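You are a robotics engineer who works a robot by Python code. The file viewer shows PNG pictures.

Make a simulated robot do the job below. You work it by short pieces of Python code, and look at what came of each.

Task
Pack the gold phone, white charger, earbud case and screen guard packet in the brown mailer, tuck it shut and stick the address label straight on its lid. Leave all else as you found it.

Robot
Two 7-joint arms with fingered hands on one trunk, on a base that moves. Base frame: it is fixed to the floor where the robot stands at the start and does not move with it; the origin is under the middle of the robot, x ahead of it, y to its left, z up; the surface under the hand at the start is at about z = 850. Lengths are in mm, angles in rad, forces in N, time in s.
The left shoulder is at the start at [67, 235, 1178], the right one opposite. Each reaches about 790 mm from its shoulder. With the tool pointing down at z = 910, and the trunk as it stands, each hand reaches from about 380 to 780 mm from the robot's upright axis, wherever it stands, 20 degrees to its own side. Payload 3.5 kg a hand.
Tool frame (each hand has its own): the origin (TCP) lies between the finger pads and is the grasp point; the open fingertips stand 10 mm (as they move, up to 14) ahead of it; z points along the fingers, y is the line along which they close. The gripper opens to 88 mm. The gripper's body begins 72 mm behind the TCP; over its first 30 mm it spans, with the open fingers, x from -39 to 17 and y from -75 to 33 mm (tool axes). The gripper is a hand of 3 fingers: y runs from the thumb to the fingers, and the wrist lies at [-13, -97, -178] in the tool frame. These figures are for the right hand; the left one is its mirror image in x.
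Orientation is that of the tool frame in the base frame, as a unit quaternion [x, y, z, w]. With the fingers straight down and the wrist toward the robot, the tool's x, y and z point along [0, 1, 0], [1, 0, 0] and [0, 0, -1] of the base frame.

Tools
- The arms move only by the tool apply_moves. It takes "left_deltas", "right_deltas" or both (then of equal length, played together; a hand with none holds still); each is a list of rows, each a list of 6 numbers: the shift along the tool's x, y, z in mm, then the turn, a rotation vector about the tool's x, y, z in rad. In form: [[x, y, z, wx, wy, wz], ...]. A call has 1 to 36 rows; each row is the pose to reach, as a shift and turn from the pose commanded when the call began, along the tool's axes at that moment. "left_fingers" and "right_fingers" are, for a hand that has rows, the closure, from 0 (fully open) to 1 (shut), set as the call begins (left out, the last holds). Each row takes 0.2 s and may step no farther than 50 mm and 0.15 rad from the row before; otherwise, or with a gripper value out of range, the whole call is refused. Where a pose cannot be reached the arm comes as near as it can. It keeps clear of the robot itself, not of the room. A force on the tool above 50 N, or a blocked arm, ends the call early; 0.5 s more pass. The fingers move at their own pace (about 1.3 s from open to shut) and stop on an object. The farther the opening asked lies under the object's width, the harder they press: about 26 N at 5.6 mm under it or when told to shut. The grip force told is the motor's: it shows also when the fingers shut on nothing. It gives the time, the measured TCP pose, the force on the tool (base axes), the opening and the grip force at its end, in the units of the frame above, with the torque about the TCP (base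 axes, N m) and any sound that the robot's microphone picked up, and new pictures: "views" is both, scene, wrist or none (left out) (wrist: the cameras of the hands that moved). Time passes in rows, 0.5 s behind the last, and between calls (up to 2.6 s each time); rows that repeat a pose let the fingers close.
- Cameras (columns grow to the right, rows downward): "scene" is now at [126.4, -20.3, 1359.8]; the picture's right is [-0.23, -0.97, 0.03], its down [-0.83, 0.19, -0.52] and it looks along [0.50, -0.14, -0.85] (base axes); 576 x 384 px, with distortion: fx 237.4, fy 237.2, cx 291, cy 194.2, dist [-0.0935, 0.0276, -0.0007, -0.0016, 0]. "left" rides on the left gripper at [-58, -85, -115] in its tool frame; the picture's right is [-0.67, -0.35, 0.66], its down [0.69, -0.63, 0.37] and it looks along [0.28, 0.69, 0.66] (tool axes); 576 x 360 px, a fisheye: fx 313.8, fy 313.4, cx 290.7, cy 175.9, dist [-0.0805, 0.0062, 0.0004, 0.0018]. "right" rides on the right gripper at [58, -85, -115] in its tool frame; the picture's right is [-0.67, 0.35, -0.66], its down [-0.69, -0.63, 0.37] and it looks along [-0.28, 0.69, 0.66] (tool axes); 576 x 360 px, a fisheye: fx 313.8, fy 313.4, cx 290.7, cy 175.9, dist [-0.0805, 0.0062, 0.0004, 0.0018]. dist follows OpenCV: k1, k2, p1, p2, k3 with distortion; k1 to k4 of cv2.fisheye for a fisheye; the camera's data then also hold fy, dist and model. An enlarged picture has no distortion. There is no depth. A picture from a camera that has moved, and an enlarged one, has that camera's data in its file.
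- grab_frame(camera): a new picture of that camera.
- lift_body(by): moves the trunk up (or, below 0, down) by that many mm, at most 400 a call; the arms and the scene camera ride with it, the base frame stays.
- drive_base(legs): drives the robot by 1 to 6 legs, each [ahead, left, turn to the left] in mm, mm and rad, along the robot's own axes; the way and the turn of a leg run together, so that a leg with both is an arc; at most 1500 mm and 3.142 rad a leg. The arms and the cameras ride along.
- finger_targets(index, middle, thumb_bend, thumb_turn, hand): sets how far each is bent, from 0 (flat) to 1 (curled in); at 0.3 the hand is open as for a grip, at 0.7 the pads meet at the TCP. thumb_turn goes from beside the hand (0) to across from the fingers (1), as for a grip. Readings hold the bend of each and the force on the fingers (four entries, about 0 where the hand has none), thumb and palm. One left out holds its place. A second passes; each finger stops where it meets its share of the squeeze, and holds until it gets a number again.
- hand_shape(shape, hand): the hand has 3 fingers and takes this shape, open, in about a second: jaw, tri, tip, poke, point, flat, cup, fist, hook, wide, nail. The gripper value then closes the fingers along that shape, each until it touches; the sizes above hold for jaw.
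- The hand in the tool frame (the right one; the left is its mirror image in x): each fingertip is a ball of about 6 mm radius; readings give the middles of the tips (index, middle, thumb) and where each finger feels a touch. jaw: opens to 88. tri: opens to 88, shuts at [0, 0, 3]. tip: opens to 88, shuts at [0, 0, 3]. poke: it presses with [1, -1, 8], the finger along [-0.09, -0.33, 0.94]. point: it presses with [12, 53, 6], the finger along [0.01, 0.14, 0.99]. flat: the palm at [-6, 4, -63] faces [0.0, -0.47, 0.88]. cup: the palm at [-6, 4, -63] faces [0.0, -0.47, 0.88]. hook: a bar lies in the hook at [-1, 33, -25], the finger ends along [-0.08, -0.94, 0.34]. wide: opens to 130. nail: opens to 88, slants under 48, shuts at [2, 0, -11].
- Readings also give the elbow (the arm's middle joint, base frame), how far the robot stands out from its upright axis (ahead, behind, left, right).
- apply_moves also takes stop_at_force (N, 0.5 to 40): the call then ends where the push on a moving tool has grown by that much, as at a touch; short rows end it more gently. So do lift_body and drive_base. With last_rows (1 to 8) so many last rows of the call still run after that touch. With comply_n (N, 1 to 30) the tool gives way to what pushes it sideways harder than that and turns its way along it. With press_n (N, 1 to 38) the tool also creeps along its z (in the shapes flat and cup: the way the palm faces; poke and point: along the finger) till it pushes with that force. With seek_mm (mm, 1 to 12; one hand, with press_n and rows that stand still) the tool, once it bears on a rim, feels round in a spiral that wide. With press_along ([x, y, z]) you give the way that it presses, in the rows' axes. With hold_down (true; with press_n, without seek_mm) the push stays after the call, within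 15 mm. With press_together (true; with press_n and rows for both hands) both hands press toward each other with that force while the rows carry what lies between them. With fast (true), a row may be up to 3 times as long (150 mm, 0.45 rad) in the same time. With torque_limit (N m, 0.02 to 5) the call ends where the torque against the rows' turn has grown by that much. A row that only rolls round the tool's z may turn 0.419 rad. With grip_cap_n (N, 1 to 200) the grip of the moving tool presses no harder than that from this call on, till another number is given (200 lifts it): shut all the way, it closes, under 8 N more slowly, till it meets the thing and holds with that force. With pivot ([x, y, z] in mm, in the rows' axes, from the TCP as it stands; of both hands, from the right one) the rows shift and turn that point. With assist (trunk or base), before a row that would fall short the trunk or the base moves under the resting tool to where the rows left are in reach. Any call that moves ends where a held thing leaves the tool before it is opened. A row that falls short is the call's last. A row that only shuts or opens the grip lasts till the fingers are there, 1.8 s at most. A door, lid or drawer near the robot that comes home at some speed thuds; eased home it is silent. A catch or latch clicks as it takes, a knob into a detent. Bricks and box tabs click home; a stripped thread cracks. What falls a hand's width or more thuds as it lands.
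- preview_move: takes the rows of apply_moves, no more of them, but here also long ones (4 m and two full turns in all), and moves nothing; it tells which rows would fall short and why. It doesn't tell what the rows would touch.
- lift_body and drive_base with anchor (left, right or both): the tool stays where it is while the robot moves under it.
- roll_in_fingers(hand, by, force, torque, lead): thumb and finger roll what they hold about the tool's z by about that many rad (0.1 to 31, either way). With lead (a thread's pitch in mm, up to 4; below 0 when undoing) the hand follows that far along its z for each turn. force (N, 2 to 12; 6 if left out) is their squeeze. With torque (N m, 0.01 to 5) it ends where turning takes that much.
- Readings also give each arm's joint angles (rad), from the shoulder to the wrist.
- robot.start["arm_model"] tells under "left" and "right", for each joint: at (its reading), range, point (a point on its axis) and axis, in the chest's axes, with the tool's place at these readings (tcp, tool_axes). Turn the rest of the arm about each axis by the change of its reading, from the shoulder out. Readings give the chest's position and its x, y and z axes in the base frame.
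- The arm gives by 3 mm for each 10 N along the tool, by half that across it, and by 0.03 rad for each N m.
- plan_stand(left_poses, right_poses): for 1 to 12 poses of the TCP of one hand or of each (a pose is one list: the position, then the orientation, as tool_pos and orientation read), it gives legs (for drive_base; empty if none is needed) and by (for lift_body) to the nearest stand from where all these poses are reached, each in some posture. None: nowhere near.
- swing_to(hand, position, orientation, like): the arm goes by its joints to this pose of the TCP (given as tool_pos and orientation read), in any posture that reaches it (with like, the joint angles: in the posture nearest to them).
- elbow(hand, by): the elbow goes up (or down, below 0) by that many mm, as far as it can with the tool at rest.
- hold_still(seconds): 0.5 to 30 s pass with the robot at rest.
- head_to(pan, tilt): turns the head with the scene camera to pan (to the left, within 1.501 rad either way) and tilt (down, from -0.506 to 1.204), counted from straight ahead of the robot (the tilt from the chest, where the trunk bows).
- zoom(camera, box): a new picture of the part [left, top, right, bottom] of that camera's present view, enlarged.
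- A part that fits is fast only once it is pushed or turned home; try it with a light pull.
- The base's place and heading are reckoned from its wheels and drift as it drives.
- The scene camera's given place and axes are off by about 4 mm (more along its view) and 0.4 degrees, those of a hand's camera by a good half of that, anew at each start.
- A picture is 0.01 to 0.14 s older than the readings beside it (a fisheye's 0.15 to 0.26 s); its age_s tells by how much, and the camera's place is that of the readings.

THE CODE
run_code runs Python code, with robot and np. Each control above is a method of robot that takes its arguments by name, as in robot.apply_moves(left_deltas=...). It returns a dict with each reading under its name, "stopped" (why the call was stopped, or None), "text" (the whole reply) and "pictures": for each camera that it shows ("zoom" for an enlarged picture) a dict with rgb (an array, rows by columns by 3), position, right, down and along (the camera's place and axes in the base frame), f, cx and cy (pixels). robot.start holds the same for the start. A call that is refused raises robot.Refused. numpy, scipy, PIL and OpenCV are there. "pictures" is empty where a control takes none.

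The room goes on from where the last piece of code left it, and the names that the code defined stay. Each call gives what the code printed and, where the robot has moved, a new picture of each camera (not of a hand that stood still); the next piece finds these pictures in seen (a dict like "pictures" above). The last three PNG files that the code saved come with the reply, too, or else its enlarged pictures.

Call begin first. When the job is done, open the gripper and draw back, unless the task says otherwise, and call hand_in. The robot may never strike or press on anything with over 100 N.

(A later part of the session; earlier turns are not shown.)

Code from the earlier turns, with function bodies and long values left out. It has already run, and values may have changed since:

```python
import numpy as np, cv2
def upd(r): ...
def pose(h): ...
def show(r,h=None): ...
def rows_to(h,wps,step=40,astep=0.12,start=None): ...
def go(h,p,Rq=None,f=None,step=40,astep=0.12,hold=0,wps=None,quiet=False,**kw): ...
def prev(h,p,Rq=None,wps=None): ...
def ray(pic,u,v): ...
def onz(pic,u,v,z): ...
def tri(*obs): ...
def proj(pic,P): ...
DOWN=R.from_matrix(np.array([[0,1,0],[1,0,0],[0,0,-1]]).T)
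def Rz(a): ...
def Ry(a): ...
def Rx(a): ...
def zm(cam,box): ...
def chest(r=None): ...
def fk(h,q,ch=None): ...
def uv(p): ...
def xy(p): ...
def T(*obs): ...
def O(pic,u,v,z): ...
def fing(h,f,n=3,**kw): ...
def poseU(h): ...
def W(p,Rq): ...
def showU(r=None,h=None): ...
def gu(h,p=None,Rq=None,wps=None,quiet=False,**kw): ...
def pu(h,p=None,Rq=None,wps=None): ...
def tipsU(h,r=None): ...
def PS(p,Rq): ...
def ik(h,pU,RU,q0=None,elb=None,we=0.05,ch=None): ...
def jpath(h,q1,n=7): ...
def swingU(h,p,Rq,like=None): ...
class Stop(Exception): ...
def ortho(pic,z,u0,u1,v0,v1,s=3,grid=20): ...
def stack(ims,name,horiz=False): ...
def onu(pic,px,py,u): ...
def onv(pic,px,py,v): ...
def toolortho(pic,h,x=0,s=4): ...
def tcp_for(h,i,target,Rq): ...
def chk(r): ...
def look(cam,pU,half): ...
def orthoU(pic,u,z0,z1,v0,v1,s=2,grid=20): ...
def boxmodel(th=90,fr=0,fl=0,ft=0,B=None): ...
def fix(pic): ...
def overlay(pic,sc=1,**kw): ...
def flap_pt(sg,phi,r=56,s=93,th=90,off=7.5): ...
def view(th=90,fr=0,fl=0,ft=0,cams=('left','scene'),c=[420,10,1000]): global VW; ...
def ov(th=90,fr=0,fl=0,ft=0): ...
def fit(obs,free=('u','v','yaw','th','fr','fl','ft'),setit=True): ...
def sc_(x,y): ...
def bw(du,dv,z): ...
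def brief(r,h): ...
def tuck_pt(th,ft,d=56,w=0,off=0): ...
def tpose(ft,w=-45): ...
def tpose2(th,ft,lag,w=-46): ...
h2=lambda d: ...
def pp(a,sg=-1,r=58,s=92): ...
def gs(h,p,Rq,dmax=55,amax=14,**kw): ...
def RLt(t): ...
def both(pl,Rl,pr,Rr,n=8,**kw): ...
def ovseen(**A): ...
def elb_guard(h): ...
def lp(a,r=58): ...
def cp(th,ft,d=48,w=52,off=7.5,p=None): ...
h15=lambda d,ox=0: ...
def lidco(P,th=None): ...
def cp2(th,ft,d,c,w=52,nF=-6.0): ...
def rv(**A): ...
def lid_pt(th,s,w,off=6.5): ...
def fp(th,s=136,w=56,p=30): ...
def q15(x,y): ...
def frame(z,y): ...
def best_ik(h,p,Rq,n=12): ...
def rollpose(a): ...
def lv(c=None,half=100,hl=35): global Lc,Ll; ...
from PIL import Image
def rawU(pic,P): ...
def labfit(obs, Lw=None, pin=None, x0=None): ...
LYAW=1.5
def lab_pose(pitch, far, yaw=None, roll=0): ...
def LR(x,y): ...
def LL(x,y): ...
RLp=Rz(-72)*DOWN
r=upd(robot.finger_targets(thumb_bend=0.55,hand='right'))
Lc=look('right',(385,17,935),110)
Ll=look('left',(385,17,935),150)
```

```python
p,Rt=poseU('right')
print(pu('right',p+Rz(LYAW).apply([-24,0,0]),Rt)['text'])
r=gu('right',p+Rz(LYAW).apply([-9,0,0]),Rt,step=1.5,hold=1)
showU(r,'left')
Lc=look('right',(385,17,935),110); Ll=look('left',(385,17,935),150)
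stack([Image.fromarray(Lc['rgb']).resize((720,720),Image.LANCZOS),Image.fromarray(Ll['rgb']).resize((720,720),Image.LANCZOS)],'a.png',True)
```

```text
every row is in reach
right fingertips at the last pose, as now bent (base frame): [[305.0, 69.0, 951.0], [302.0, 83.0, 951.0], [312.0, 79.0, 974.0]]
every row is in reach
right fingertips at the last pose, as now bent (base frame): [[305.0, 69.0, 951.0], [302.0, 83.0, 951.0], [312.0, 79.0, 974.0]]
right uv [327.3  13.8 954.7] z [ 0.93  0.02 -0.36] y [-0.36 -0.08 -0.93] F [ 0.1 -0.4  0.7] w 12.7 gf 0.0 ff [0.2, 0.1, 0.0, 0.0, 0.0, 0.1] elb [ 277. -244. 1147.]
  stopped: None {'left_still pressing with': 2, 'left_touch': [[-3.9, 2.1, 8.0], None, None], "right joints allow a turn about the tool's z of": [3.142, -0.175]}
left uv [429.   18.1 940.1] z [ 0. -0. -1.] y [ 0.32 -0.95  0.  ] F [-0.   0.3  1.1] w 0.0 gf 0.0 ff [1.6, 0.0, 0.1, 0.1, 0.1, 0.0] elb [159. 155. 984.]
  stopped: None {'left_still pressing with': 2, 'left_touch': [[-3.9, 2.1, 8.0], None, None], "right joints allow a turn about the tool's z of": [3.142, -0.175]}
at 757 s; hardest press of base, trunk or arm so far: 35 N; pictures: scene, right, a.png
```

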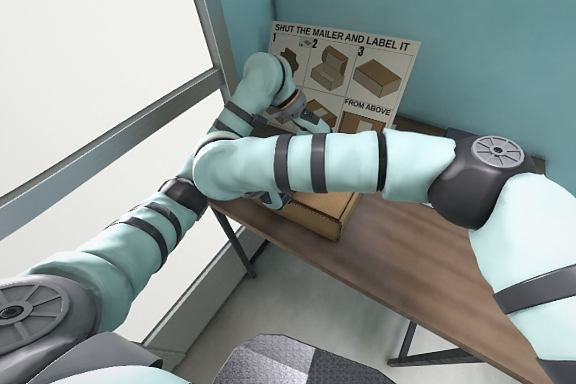

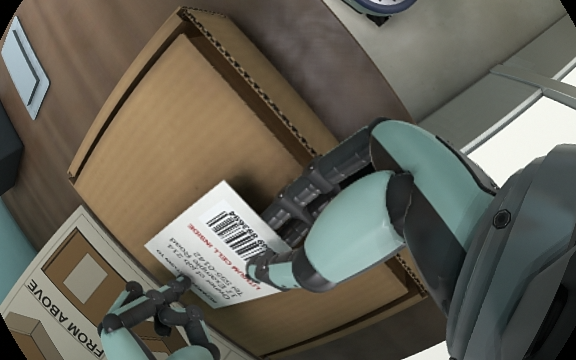

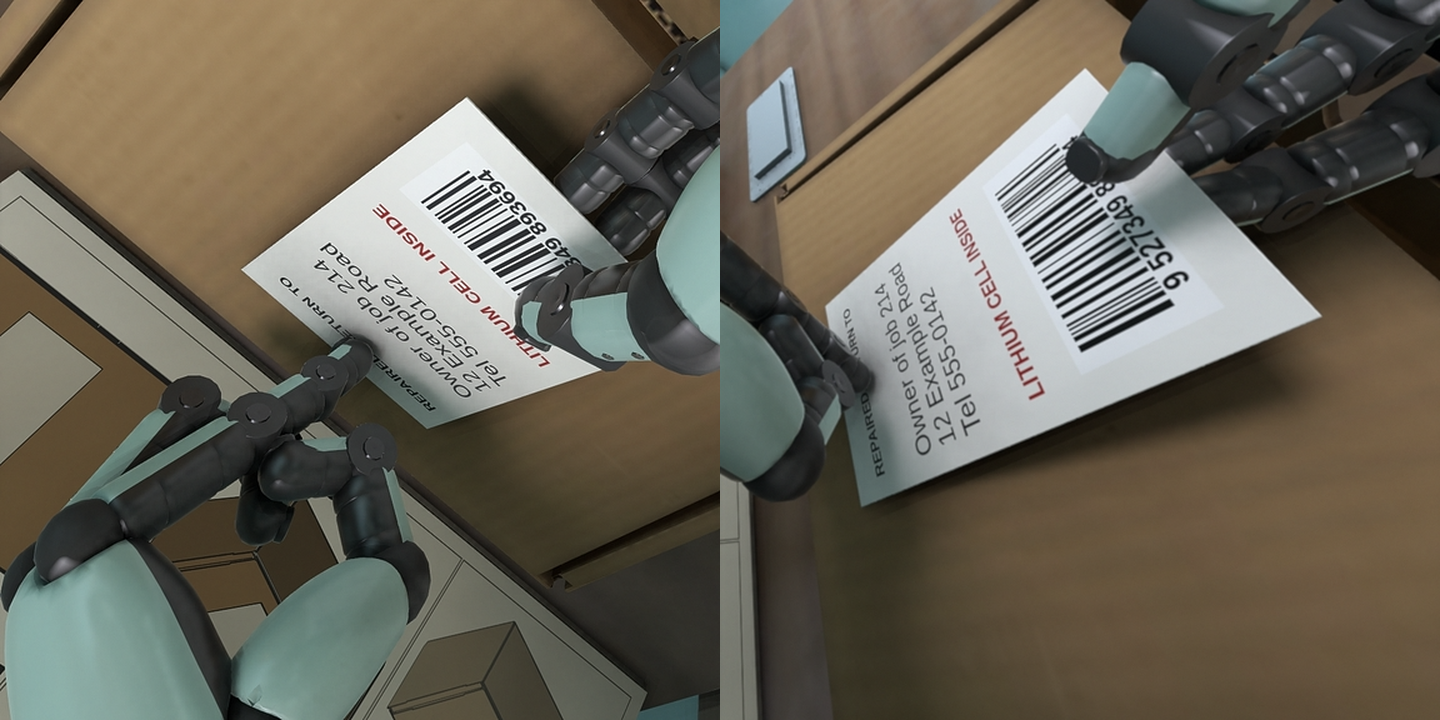

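```python
dR=dict(NR=LR(467,97),FL=LR(429,428),FR=LR(242,269))
dL=dict(FL=LL(864,506),FR=LL(826,306),NL=LL(1321,317),NR=LL(1087,68))
x,C,e=labfit([(Lc,dR),(Ll,dL)],x0=np.r_[383,15,940,0,14,0,110,73])
print(x.round(1),{k:v.round(1) for k,v in C.items()},e)
print(tipsU('left')[0],tipsU('right'))
ortho(Lc,930,300,480,-100,150,s=4).save('b.png')
```

```text
[381.   17.5 942.6   1.7  14.4  -0.4 115.8  76.2] {'NR': array([326.1, -22.3, 957.2]), 'NL': array([323.7,  53.9, 956.7]), 'FL': array([435.8,  57.2, 927.9]), 'FR': array([438.2, -19. , 928.5])} [ 1.5 -0.1  0.   0.9 -1.9 -0.2  1.2 -0.3  1.6  1.5 -0.3 -0.1 -1.2 -0.5]
[426.6  19.8 938. ] [[328.3   8.4 949.2]
 [328.3  22.6 949.5]
 [337.5  17.5 973.6]]
at 757 s; hardest press of base, trunk or arm so far: 35 N; pictures: b.png
```

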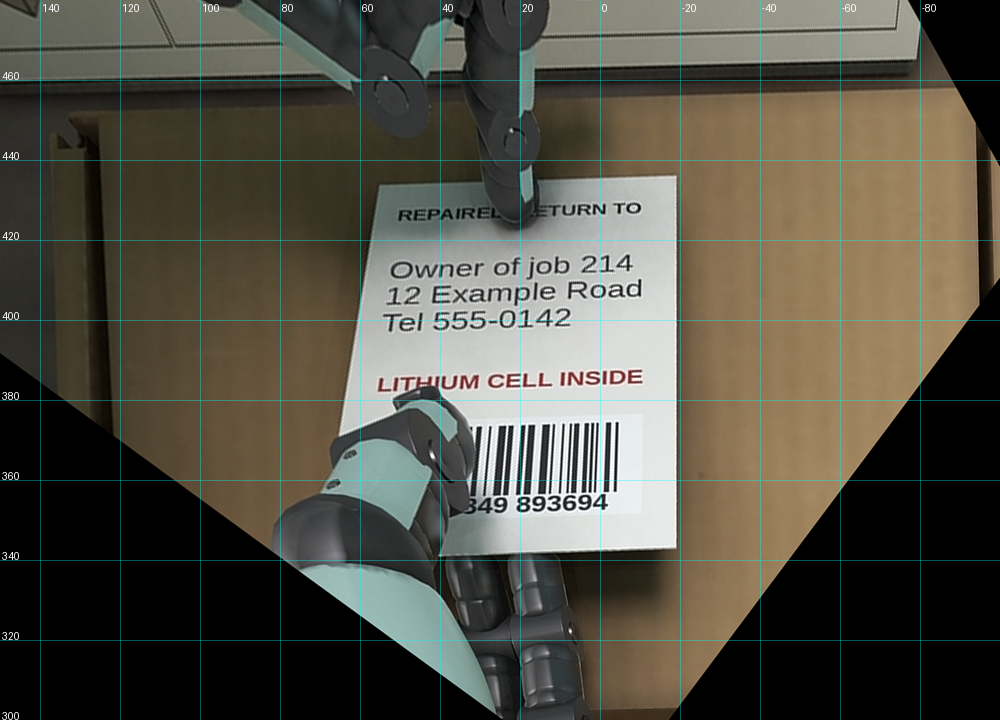

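```python
p,Rt=poseU('right')
r=gu('right',p+Rz(LYAW).apply([-19,0,1.5]),Rt,step=1.5,hold=2)
showU(r,'left'); print([l for l in r['text'].split('\n') if 'sound' in l or 'heard' in l])
Lc=look('right',(385,17,930),110); Ll=look('left',(385,17,930),150)
stack([Image.fromarray(Lc['rgb']).resize((720,720),Image.LANCZOS),Image.fromarray(Ll['rgb']).resize((720,720),Image.LANCZOS)],'a.png',True)
ortho(Lc,928,290,480,-100,150,s=4).save('b.png')
```

```text
right uv [308.1  13.8 957.6] z [ 0.93  0.02 -0.36] y [-0.36 -0.08 -0.93] F [0.2 0.5 0.1] w 13.5 gf 0.1 ff [0.0, 0.1, 0.0, 0.0, 0.0, 0.1] elb [ 266. -236. 1180.]
  stopped: None {'left_mean force': [0.44, -0.05, 0.71], 'left_still pressing with': 2, 'left_touch': [[-3.8, 0.6, 7.4], None, None], 'right_mean force': [0.02, 0.22, 0.09], "right joints allow a turn about the tool's z of": [3.142, 0.0]}
left uv [428.6  18.1 939.5] z [ 0. -0. -1.] y [ 0.32 -0.95  0.  ] F [0.2 0.1 0.3] w 0.0 gf 0.0 ff [1.2, 0.0, 0.0, 0.0, 0.0, 0.1] elb [159. 155. 979.]
  stopped: None {'left_mean force': [0.44, -0.05, 0.71], 'left_still pressing with': 2, 'left_touch': [[-3.8, 0.6, 7.4], None, None], 'right_mean force': [0.02, 0.22, 0.09], "right joints allow a turn about the tool's z of": [3.142, 0.0]}
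[]
at 760 s; hardest press of base, trunk or arm so far: 35 N; pictures: scene, right, left, a.png, b.png
```

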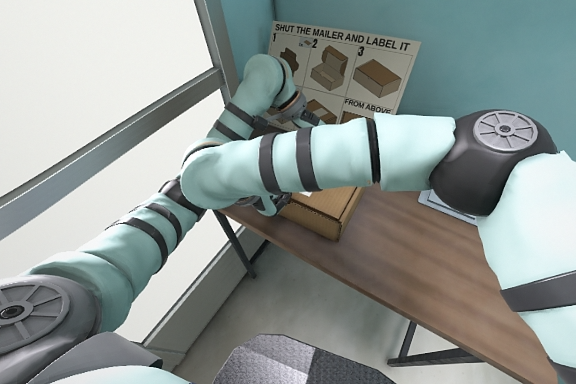

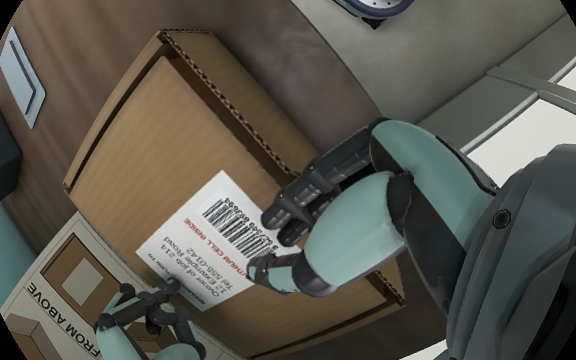

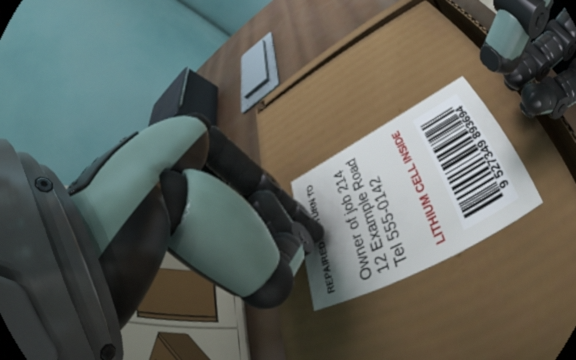

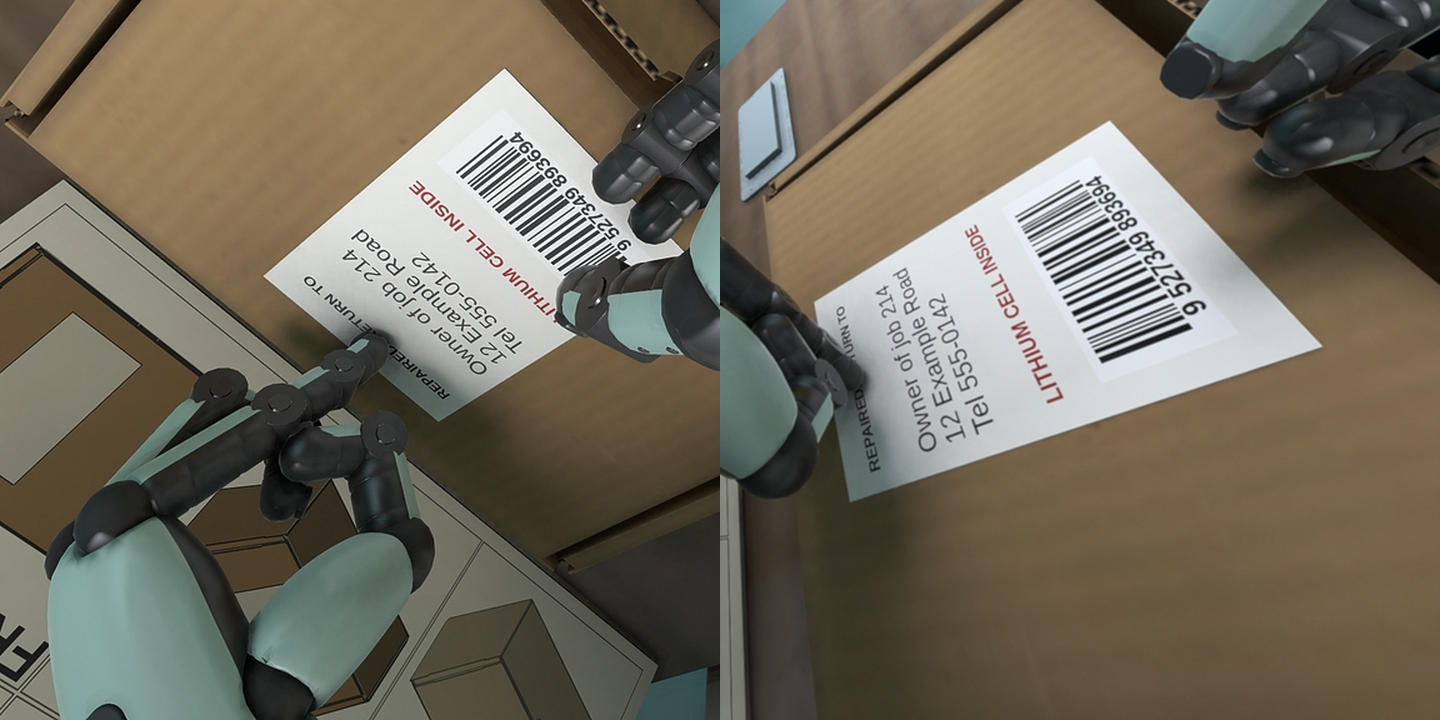

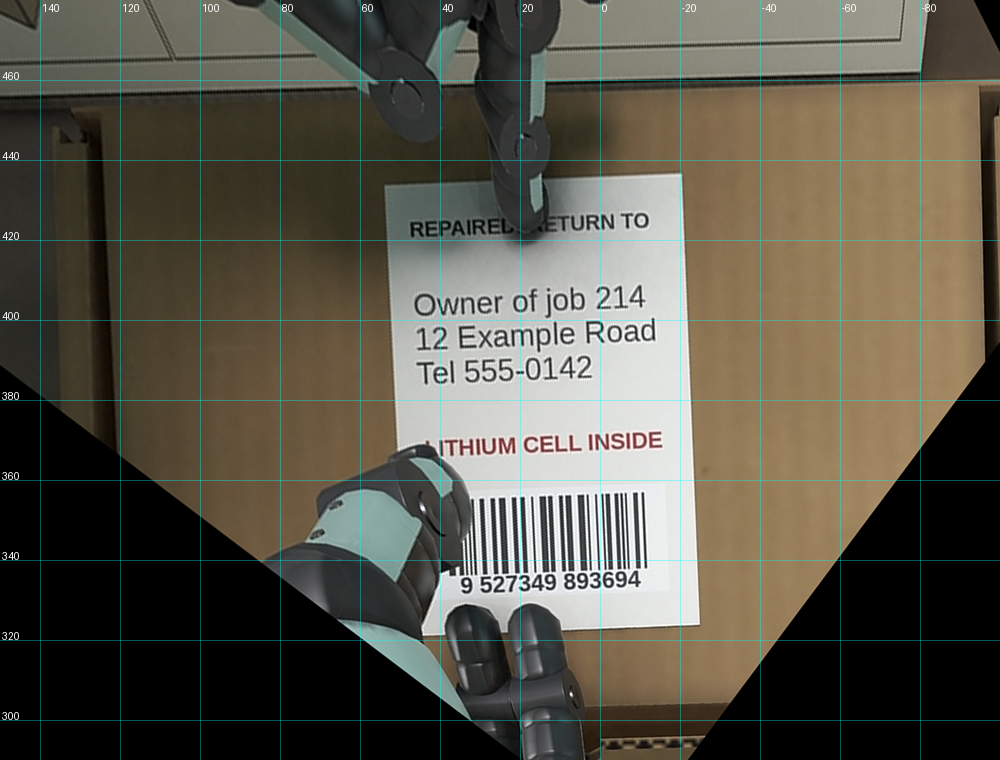

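```python
p,Rt=poseU('right')
r=chk(gu('right',p+[0,-10,30],Rt,step=8))
r=gs('right',(325,-130,1000),Rt,step=20)
showU(r,'left')
Lc=look('right',(385,17,930),130); Ll=look('left',(385,17,930),150)
stack([Image.fromarray(Lc['rgb']).resize((720,720),Image.LANCZOS),Image.fromarray(Ll['rgb']).resize((720,720),Image.LANCZOS)],'a.png',True)
```

```text
right uv [307.2   3.8 986.9] z [ 0.93  0.02 -0.36] y [-0.36 -0.08 -0.93] F [0.  0.7 0.2] w 13.5 gf 0.0 ff [0.0, 0.0, 0.0, 0.1, 0.0, 0.0] elb [ 269. -247. 1201.]
  stopped: None {'left_still pressing with': 2, 'left_touch': [[-4.5, 2.4, 7.9], None, None], "right joints allow a turn about the tool's z of": [3.316, 0.0]}
right uv [ 324.8 -129.6 1001.2] z [ 0.93  0.01 -0.36] y [-0.35 -0.08 -0.93] F [0.5 0.6 0.4] w 13.5 gf 0.0 ff [0.0, 0.0, 0.0, 0.0, 0.1, 0.0] elb [ 320. -353. 1241.]
  stopped: None {'left_still pressing with': 2, 'left_touch': [[-4.0, 3.0, 8.6], None, None], "right joints allow a turn about the tool's z of": [3.84, -0.873]}
left uv [428.3  17.9 939.6] z [ 0. -0. -1.] y [ 0.32 -0.95  0.  ] F [-0.7  0.   1.2] w 0.0 gf 0.0 ff [1.7, 0.0, 0.0, 0.0, 0.1, 0.0] elb [160. 155. 984.]
  stopped: None {'left_still pressing with': 2, 'left_touch': [[-4.0, 3.0, 8.6], None, None], "right joints allow a turn about the tool's z of": [3.84, -0.873]}
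at 764 s; hardest press of base, trunk or arm so far: 35 N; pictures: scene, right, a.png
```

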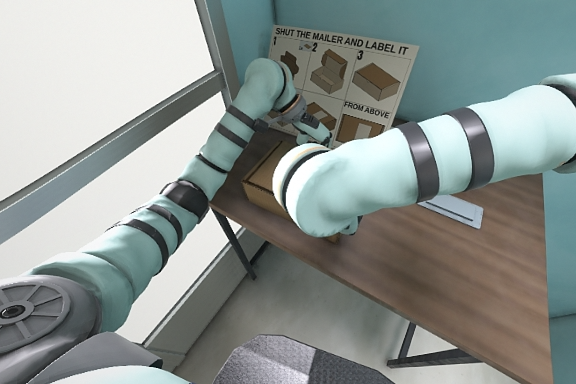

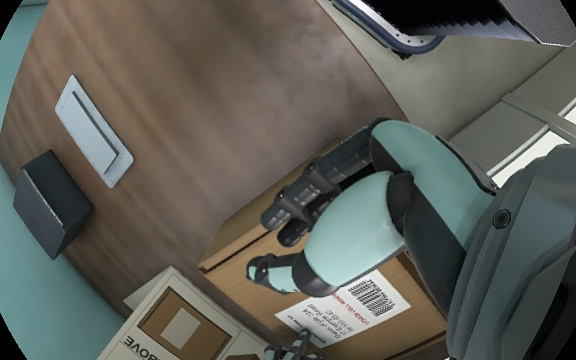

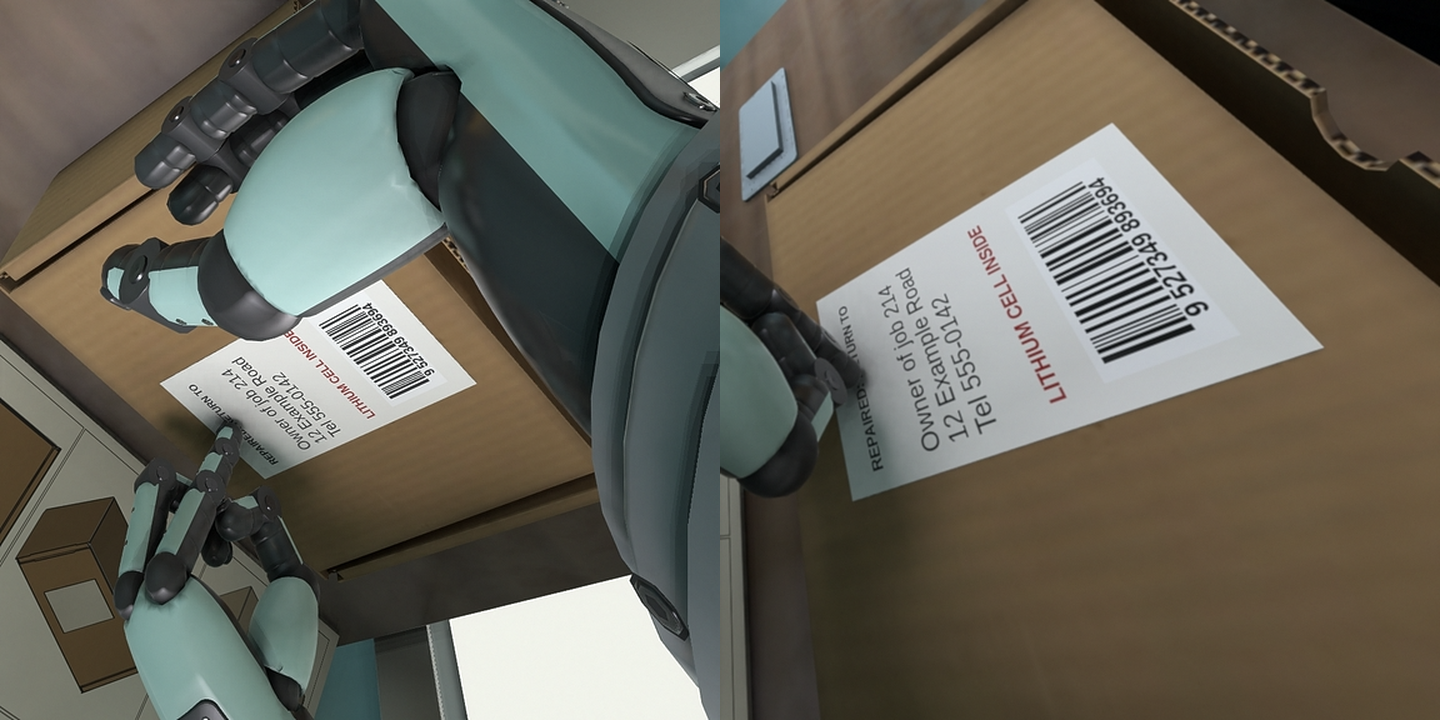

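```python
p,Rt=poseU('right')
r=gs('right',(380,-270,1020),Rt,step=25)
def snd(r): return [l for l in r['text'].split('\n') if any(w in l.lower() for w in ('sound','heard','click','thud','microphone'))]
def press(n,rows=10):
    r=upd(robot.apply_moves(left_deltas=[[0]*6]*rows,press_n=n,press_along=[0,0,1]))
    print('press',n,poseU('left')[0].round(1),tipsU('left')[0],r.get('left_mean force'),r['left_contact_force'],r['left_finger forces'][0],r['stopped'],snd(r)); return r
def hop(u,v,z=943):
    p,_=poseU('left')
    chk(gu('left',wps=[((p[0],p[1],948),RLp),((u,v,948),RLp),((u,v,z),RLp)],step=12,quiet=True))
r=press(5)
hop(380,15,940)
r=press(2); r=press(4); r=press(6)
Ll=look('left',(385,17,930),170); Zs=look('scene',(385,17,920),75)
stack([Image.fromarray(Zs['rgb']).resize((720,720),Image.LANCZOS),Image.fromarray(Ll['rgb']).resize((720,720),Image.LANCZOS)],'a.png',True)
```

```text
right uv [ 378.8 -270.9 1016.1] z [ 0.93  0.01 -0.36] y [-0.35 -0.08 -0.93] F [-0.4 -0.1  0.6] w 13.5 gf 0.1 ff [0.0, 0.0, 0.0, 0.0, 0.0, 0.1] elb [ 327. -521. 1235.]
  stopped: None {'left_still pressing with': 2, 'left_touch': [[-4.1, 3.0, 8.8], None, None], "right joints allow a turn about the tool's z of": [0.698, -2.094]}
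press 5 [428.5  16.9 938.3] [425.9  17.2 936.3] [-0.57, 0.63, 4.37] [-1.4, 1.2, 5.1] 5.5 None []
press 2 [381.6  17.  937.1] [379.   17.8 935.1] [0.56, -0.19, 1.68] [0.5, 0.0, 0.6] 0.0 None []
press 4 [380.4  17.6 938. ] [378.4  17.2 935.7] [-0.5, 0.72, 4.53] [-1.6, 0.9, 5.2] 4.7 None []
press 6 [380.6  17.1 938.2] [378.4  15.6 935.9] [-0.78, 1.36, 5.92] [0.1, 0.7, 7.0] 5.8 None []
at 781 s; hardest press of base, trunk or arm so far: 35 N; pictures: scene, right, left, a.png
```

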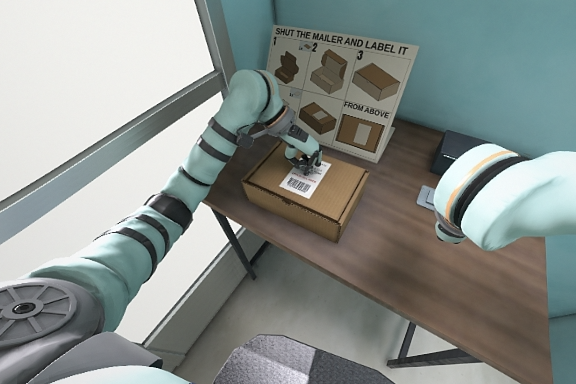

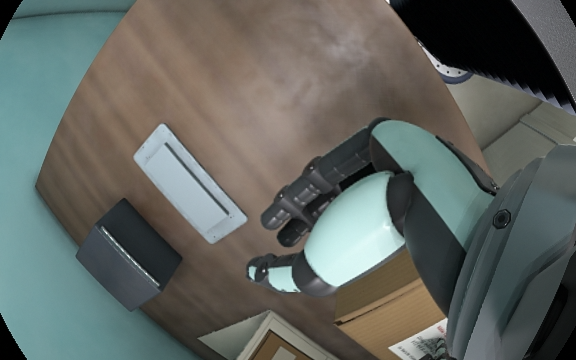

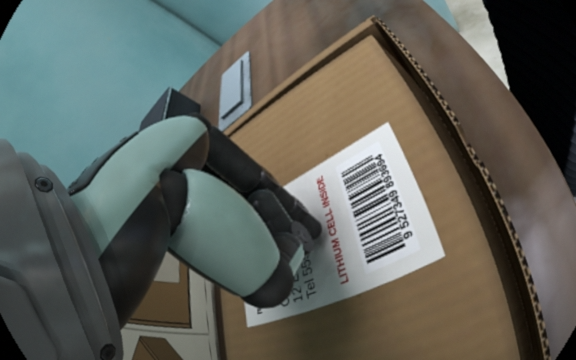

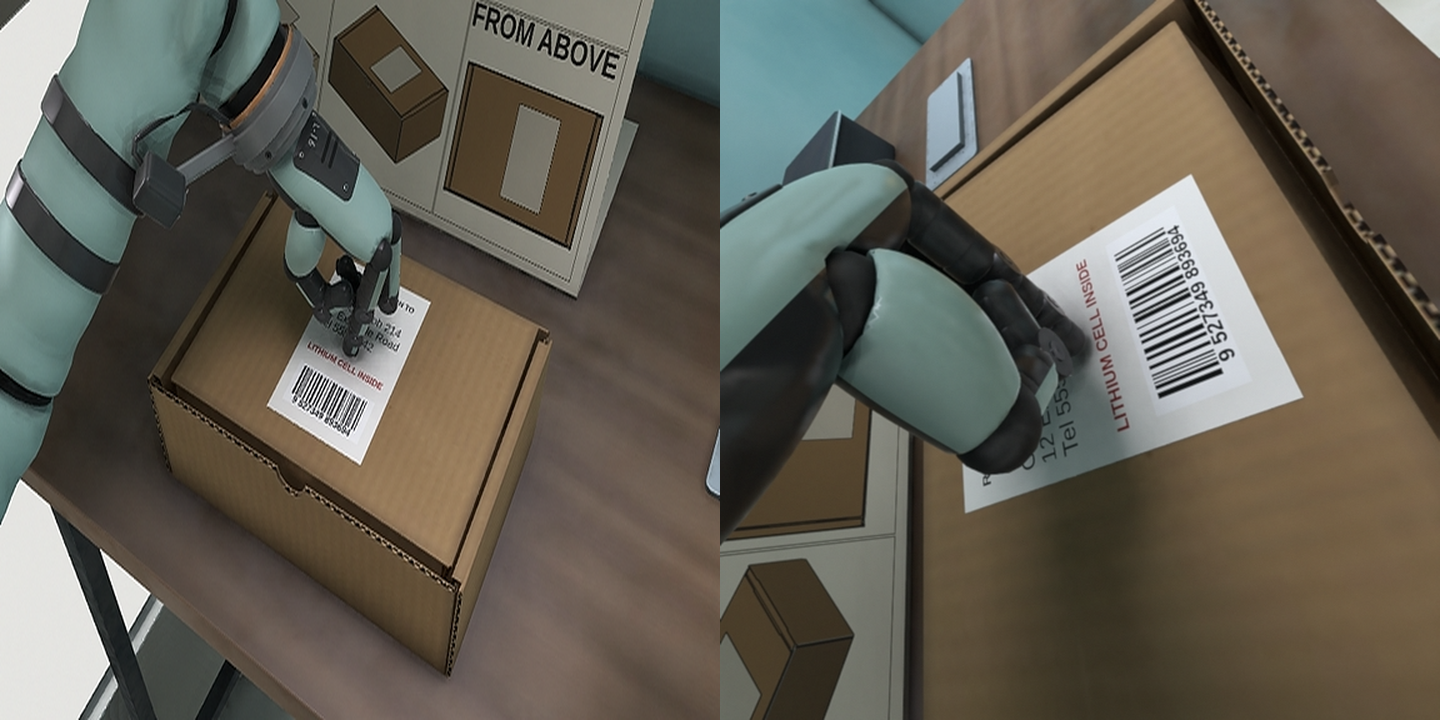

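```python
r=press(10)
c0=np.array([380.5,15.5,0])
for a,b in [(42,26),(42,-26),(0,-26),(-44,-26),(-44,0),(-44,26),(0,26)]:
    q=c0+Rz(2).apply([a,b,0])
    hop(q[0]+1,q[1],940)
    r=press(3,5); r=press(8,8)
    if r['stopped']: break
print(uv(np.array(r['left_elbow'])))
p,_=poseU('left'); chk(gu('left',(p[0],p[1],965),RLp,step=8))
Ll=look('left',(385,17,930),170); Zs=look('scene',(385,17,920),75)
stack([Image.fromarray(Zs['rgb']).resize((720,720),Image.LANCZOS),Image.fromarray(Ll['rgb']).resize((720,720),Image.LANCZOS)],'a.png',True)
```

```text
press 10 [380.6  15.7 937.4] [378.5  15.3 934.2] [0.91, 1.02, 9.32] [1.0, 1.0, 11.6] 11.9 None []
press 3 [422.8  45.  939.4] [421.   45.  936.5] [-0.23, -0.67, 4.94] [-0.7, 0.0, 3.4] 3.5 None []
press 8 [422.9  43.8 937.7] [421.   42.4 935.6] [-0.46, 0.22, 7.54] [-1.0, 1.3, 9.0] 8.6 None []
press 3 [422.5  -9.6 938.8] [420.5 -10.4 936.2] [0.59, 0.62, 3.59] [0.6, 1.1, 4.3] 4.0 None []
press 8 [422.5  -9.7 938.5] [420.5 -10.5 935.9] [0.88, 0.91, 7.22] [2.0, 2.0, 8.5] 8.7 None []
press 3 [382.2 -10.  937.7] [380.2 -10.9 936. ] [0.02, 0.5, 3.02] [0.6, 0.1, 2.5] 3.2 None []
press 8 [383.8  -9.9 938.8] [382.6 -10.1 935.1] [0.01, 1.3, 7.97] [-0.2, 0.3, 6.4] 6.6 None []
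press 3 [336.7 -11.9 936.1] [334.2 -11.5 933.9] [0.5, -0.17, 2.79] [-1.3, -0.2, 4.7] 4.1 None []
press 8 [336.5 -11.8 936.4] [334.  -12.3 934.6] [-1.51, 0.86, 7.89] [-2.0, 1.2, 6.3] 6.6 None []
press 3 [338.5  14.8 936.3] [336.7  14.3 933.7] [0.35, -0.41, 2.29] [1.3, -0.2, 6.3] 5.0 None []
press 8 [338.8  14.  935.6] [338.1  14.2 933.8] [0.48, 0.1, 7.58] [0.6, 0.1, 7.4] 6.9 None []
press 3 [337.6  41.4 936.8] [335.3  41.  933.9] [-0.45, 0.54, 2.08] [0.1, 1.8, 2.2] 2.4 None []
press 8 [336.4  41.3 932.4] [331.4  47.6 933.3] [1.22, -0.5, 5.29] [-1.1, 1.9, 5.7] 5.6 None []
press 3 [383.6  41.5 937.1] [381.1  41.7 935.1] [0.47, -0.2, 1.05] [0.6, 0.2, 2.1] 2.2 None []
press 8 [383.1  41.8 937.1] [380.6  42.  935.1] [1.13, 0.38, 7.34] [0.6, -0.3, 7.1] 6.9 None []
[114.933 199.985 978.4  ]
left uv [380.6  41.5 960.5] z [ 0. -0. -1.] y [ 0.31 -0.95  0.  ] F [-0.1  0.6  0.2] w 0.0 gf 0.0 ff [0.0, 0.0, 0.0, 0.0, 0.0, 0.0] elb [122. 205. 995.]
  stopped: None {"left joints allow a turn about the tool's z of": [0.873, -2.269]}
at 819 s; hardest press of base, trunk or arm so far: 35 N; pictures: scene, left, a.png
```

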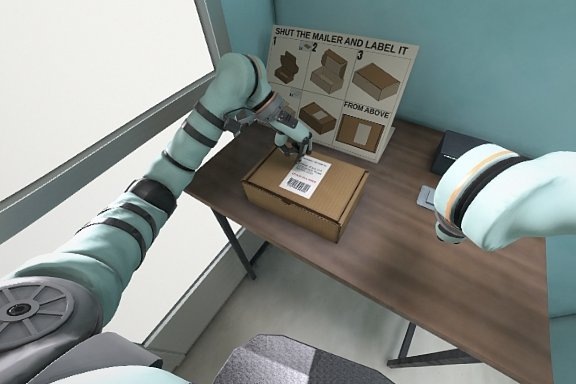

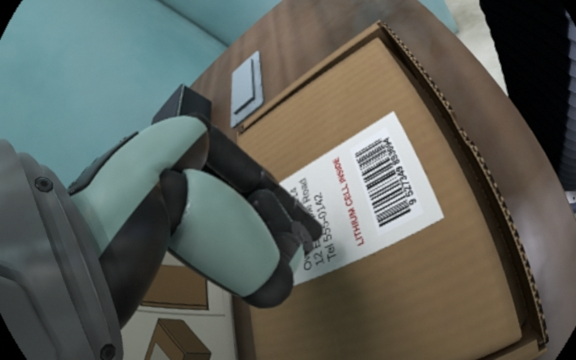

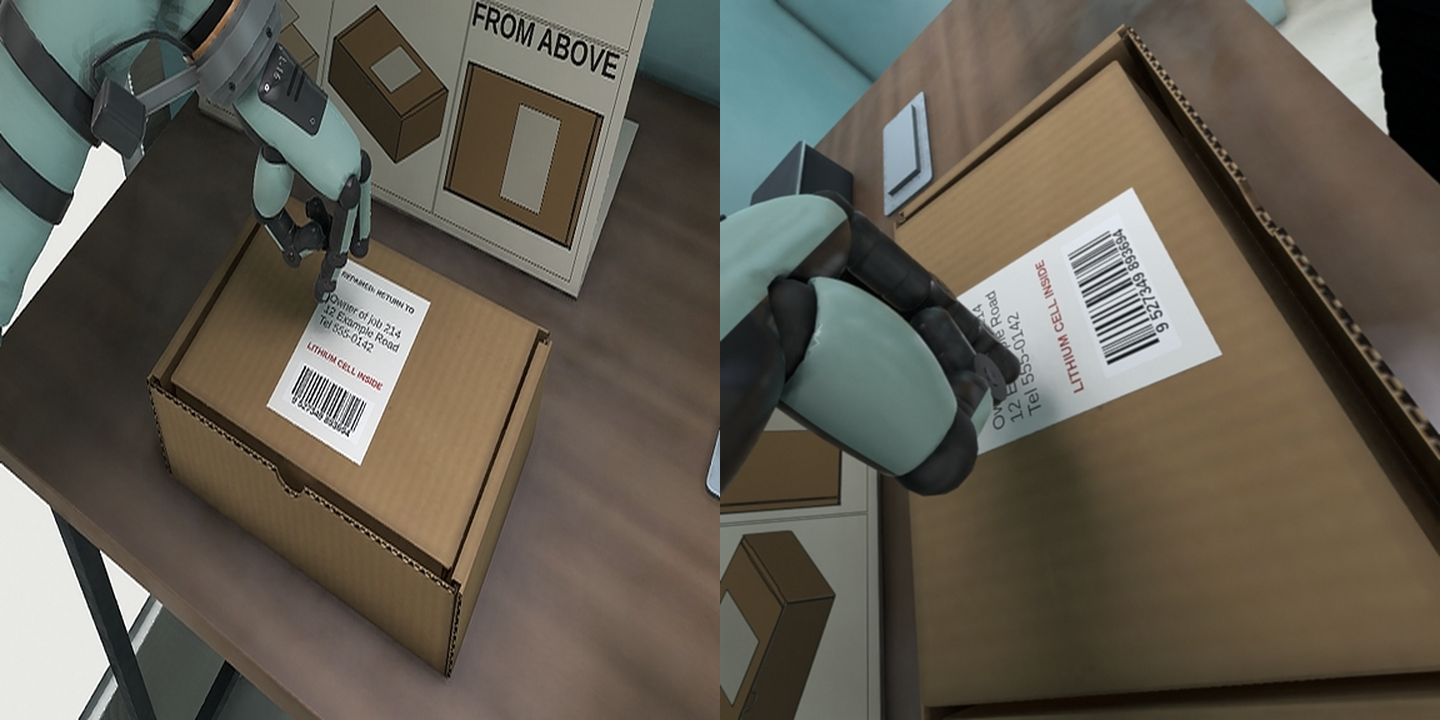

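```python
hop(383,14,940)
r=press(1.5,5)
c=proj(robot.grab_frame(camera='scene')['pictures']['scene'],xy((360,10,928)))[0]
bx=[int(c[0]-48),int(c[1]-48),int(c[0]+48),int(c[1]+48)]
Za=zm('scene',bx)
d=RLp.inv().apply([0,-1,0])
r=upd(robot.apply_moves(left_deltas=[list(d*k)+[0,0,0] for k in (1,2,3,4,5,6,7,8,8,8)],press_n=1.5,press_along=[0,0,1]))
print(poseU('left')[0],tipsU('left')[0],r.get('left_mean force'),r['left_finger forces'])
Zb=zm('scene',bx)
p,_=poseU('left'); chk(gu('left',(p[0],p[1],965),RLp,step=8))
Zc=zm('scene',bx)
stack([ortho(q,928,280,440,-50,80,s=4) for q in (Za,Zb,Zc)],'a.png',True)
```

```text
press 1.5 [384.4  14.1 938.8] [382.9  13.  937.1] [-0.08, -0.04, 0.11] [0.4, 0.3, 0.1] 0.1 None []
[385.063   6.328 937.9  ] [383.6   4.7 935.7] [0.15, 0.6, 0.91] [0.1, 0.0, 0.1, 0.0, 0.0, 0.0]
left uv [383.5   4.1 965.1] z [-0.    0.01 -1.  ] y [ 0.31 -0.95 -0.01] F [-0.4  0.2 -0.4] w 0.0 gf 0.1 ff [0.1, 0.0, 0.0, 0.0, 0.0, 0.0] elb [134. 192. 996.]
  stopped: None {"left joints allow a turn about the tool's z of": [1.047, -2.094]}
at 826 s; hardest press of base, trunk or arm so far: 35 N; pictures: scene, left, a.png
```

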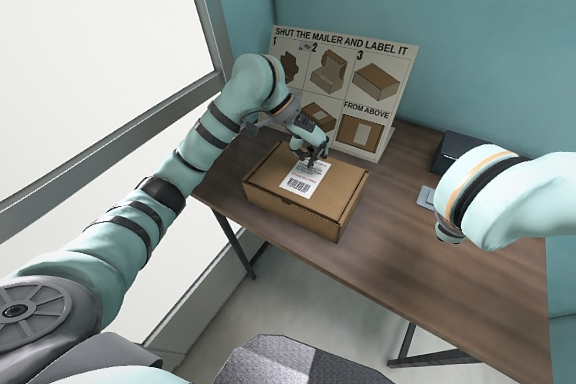

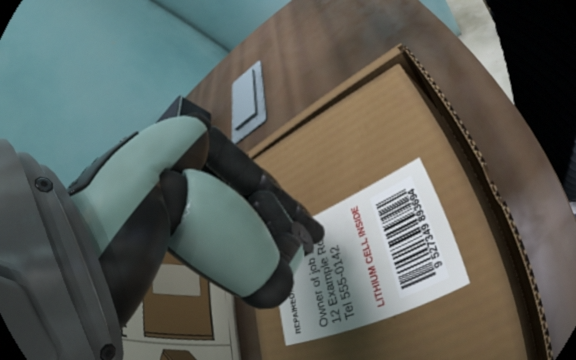

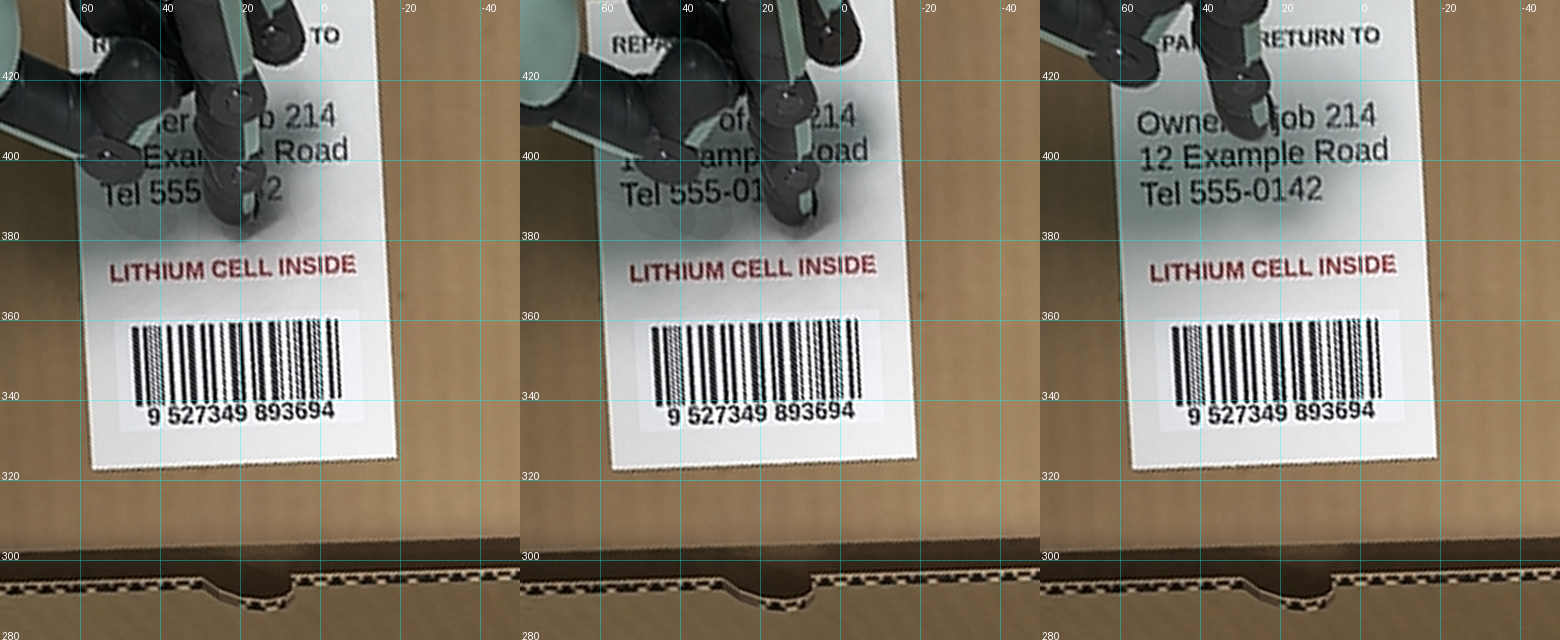

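```python
hop(383,6,939)
r=press(3,8)
Za=zm('scene',bx)
d=RLp.inv().apply([0,1,0])
r=upd(robot.apply_moves(left_deltas=[list(d*k)+[0,0,0] for k in (1,2,3,4,5,6,7,8,9,10,11,12)],press_n=3,press_along=[0,0,1]))
print(poseU('left')[0],tipsU('left')[0],r['left_contact_force'],r['left_finger forces'])
Zb=zm('scene',bx)
p,_=poseU('left'); chk(gu('left',(p[0],p[1],965),RLp,step=8))
Zc=zm('scene',bx)
stack([ortho(q,928,280,440,-50,80,s=4) for q in (Za,Zb,Zc)],'a.png',True)
```

```text
press 3 [383.8   8.2 937.5] [381.6   9.4 935.8] [-0.08, -0.62, 1.94] [0.8, -0.4, 5.3] 4.5 None []
[383.018  19.17  937.3  ] [381.3  16.9 933.2] [1.3, -1.2, 4.1] [3.7, 0.0, 0.0, 0.0, 0.0, 0.0]
left uv [384.6  19.7 964. ] z [-0. -0. -1.] y [ 0.31 -0.95  0.  ] F [-1.3  0.6  0.1] w 0.0 gf 0.0 ff [0.1, 0.0, 0.0, 0.0, 0.1, 0.0] elb [132. 201. 998.]
  stopped: None {"left joints allow a turn about the tool's z of": [0.873, -2.269]}
at 833 s; hardest press of base, trunk or arm so far: 35 N; pictures: scene, left, a.png
```

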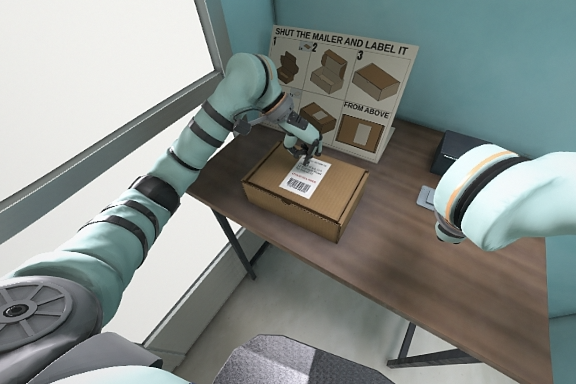

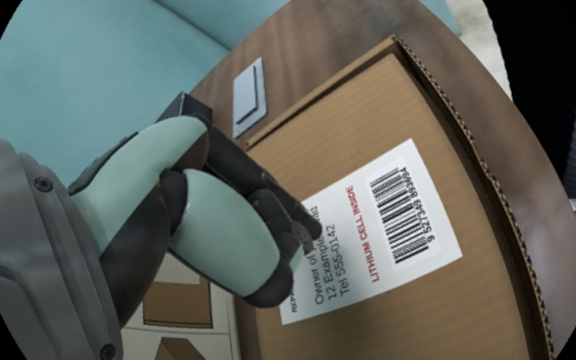

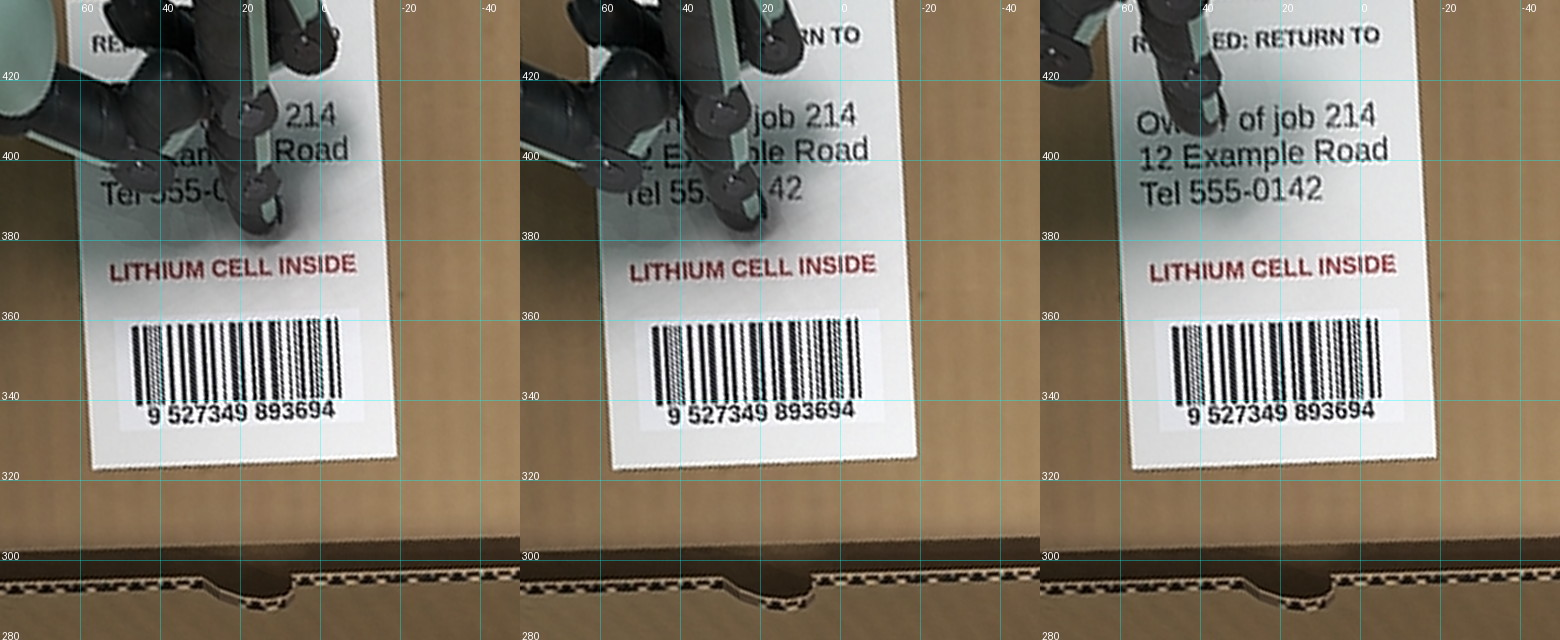

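```python
r=chk(gu('left',(375,60,1020),RLp,step=15))
r=upd(robot.hand_shape(shape='jaw',hand='left'))
r=upd(robot.hand_shape(shape='jaw',hand='right'))
print(r['left_grip_width'],r['right_grip_width'])
r=chk(gu('left',(350,130,1040),Rz(-68)*DOWN,step=15))
Ll=look('left',(370,17,930),170)
Zs=look('scene',(375,17,900),75)
Image.fromarray(Zs['rgb']).resize((1152,1152),Image.LANCZOS).save('a.png')
ortho(Ll,928,270,480,-130,160,s=4).save('b.png')
```

```text
left uv [ 373.6   60.4 1020.4] z [ 0.01 -0.   -1.  ] y [ 0.31 -0.95  0.  ] F [0.9 0.6 0.1] w 0.0 gf 0.1 ff [0.1, 0.0, 0.0, 0.0, 0.0, 0.0] elb [ 127.  231. 1039.]
  stopped: None {"left joints allow a turn about the tool's z of": [0.698, -3.142]}
80.8 62.1
left uv [ 347.8  130.8 1038.6] z [ 0. -0. -1.] y [ 0.37 -0.93  0.  ] F [0.5 0.2 0.2] w 80.8 gf 0.0 ff [0.0, 0.1, 0.0, 0.1, 0.0, 0.1] elb [  85.  264. 1057.]
  stopped: None {"left joints allow a turn about the tool's z of": [0.524, -2.443]}
at 840 s; hardest press of base, trunk or arm so far: 35 N; pictures: scene, right, left, a.png, b.png
```

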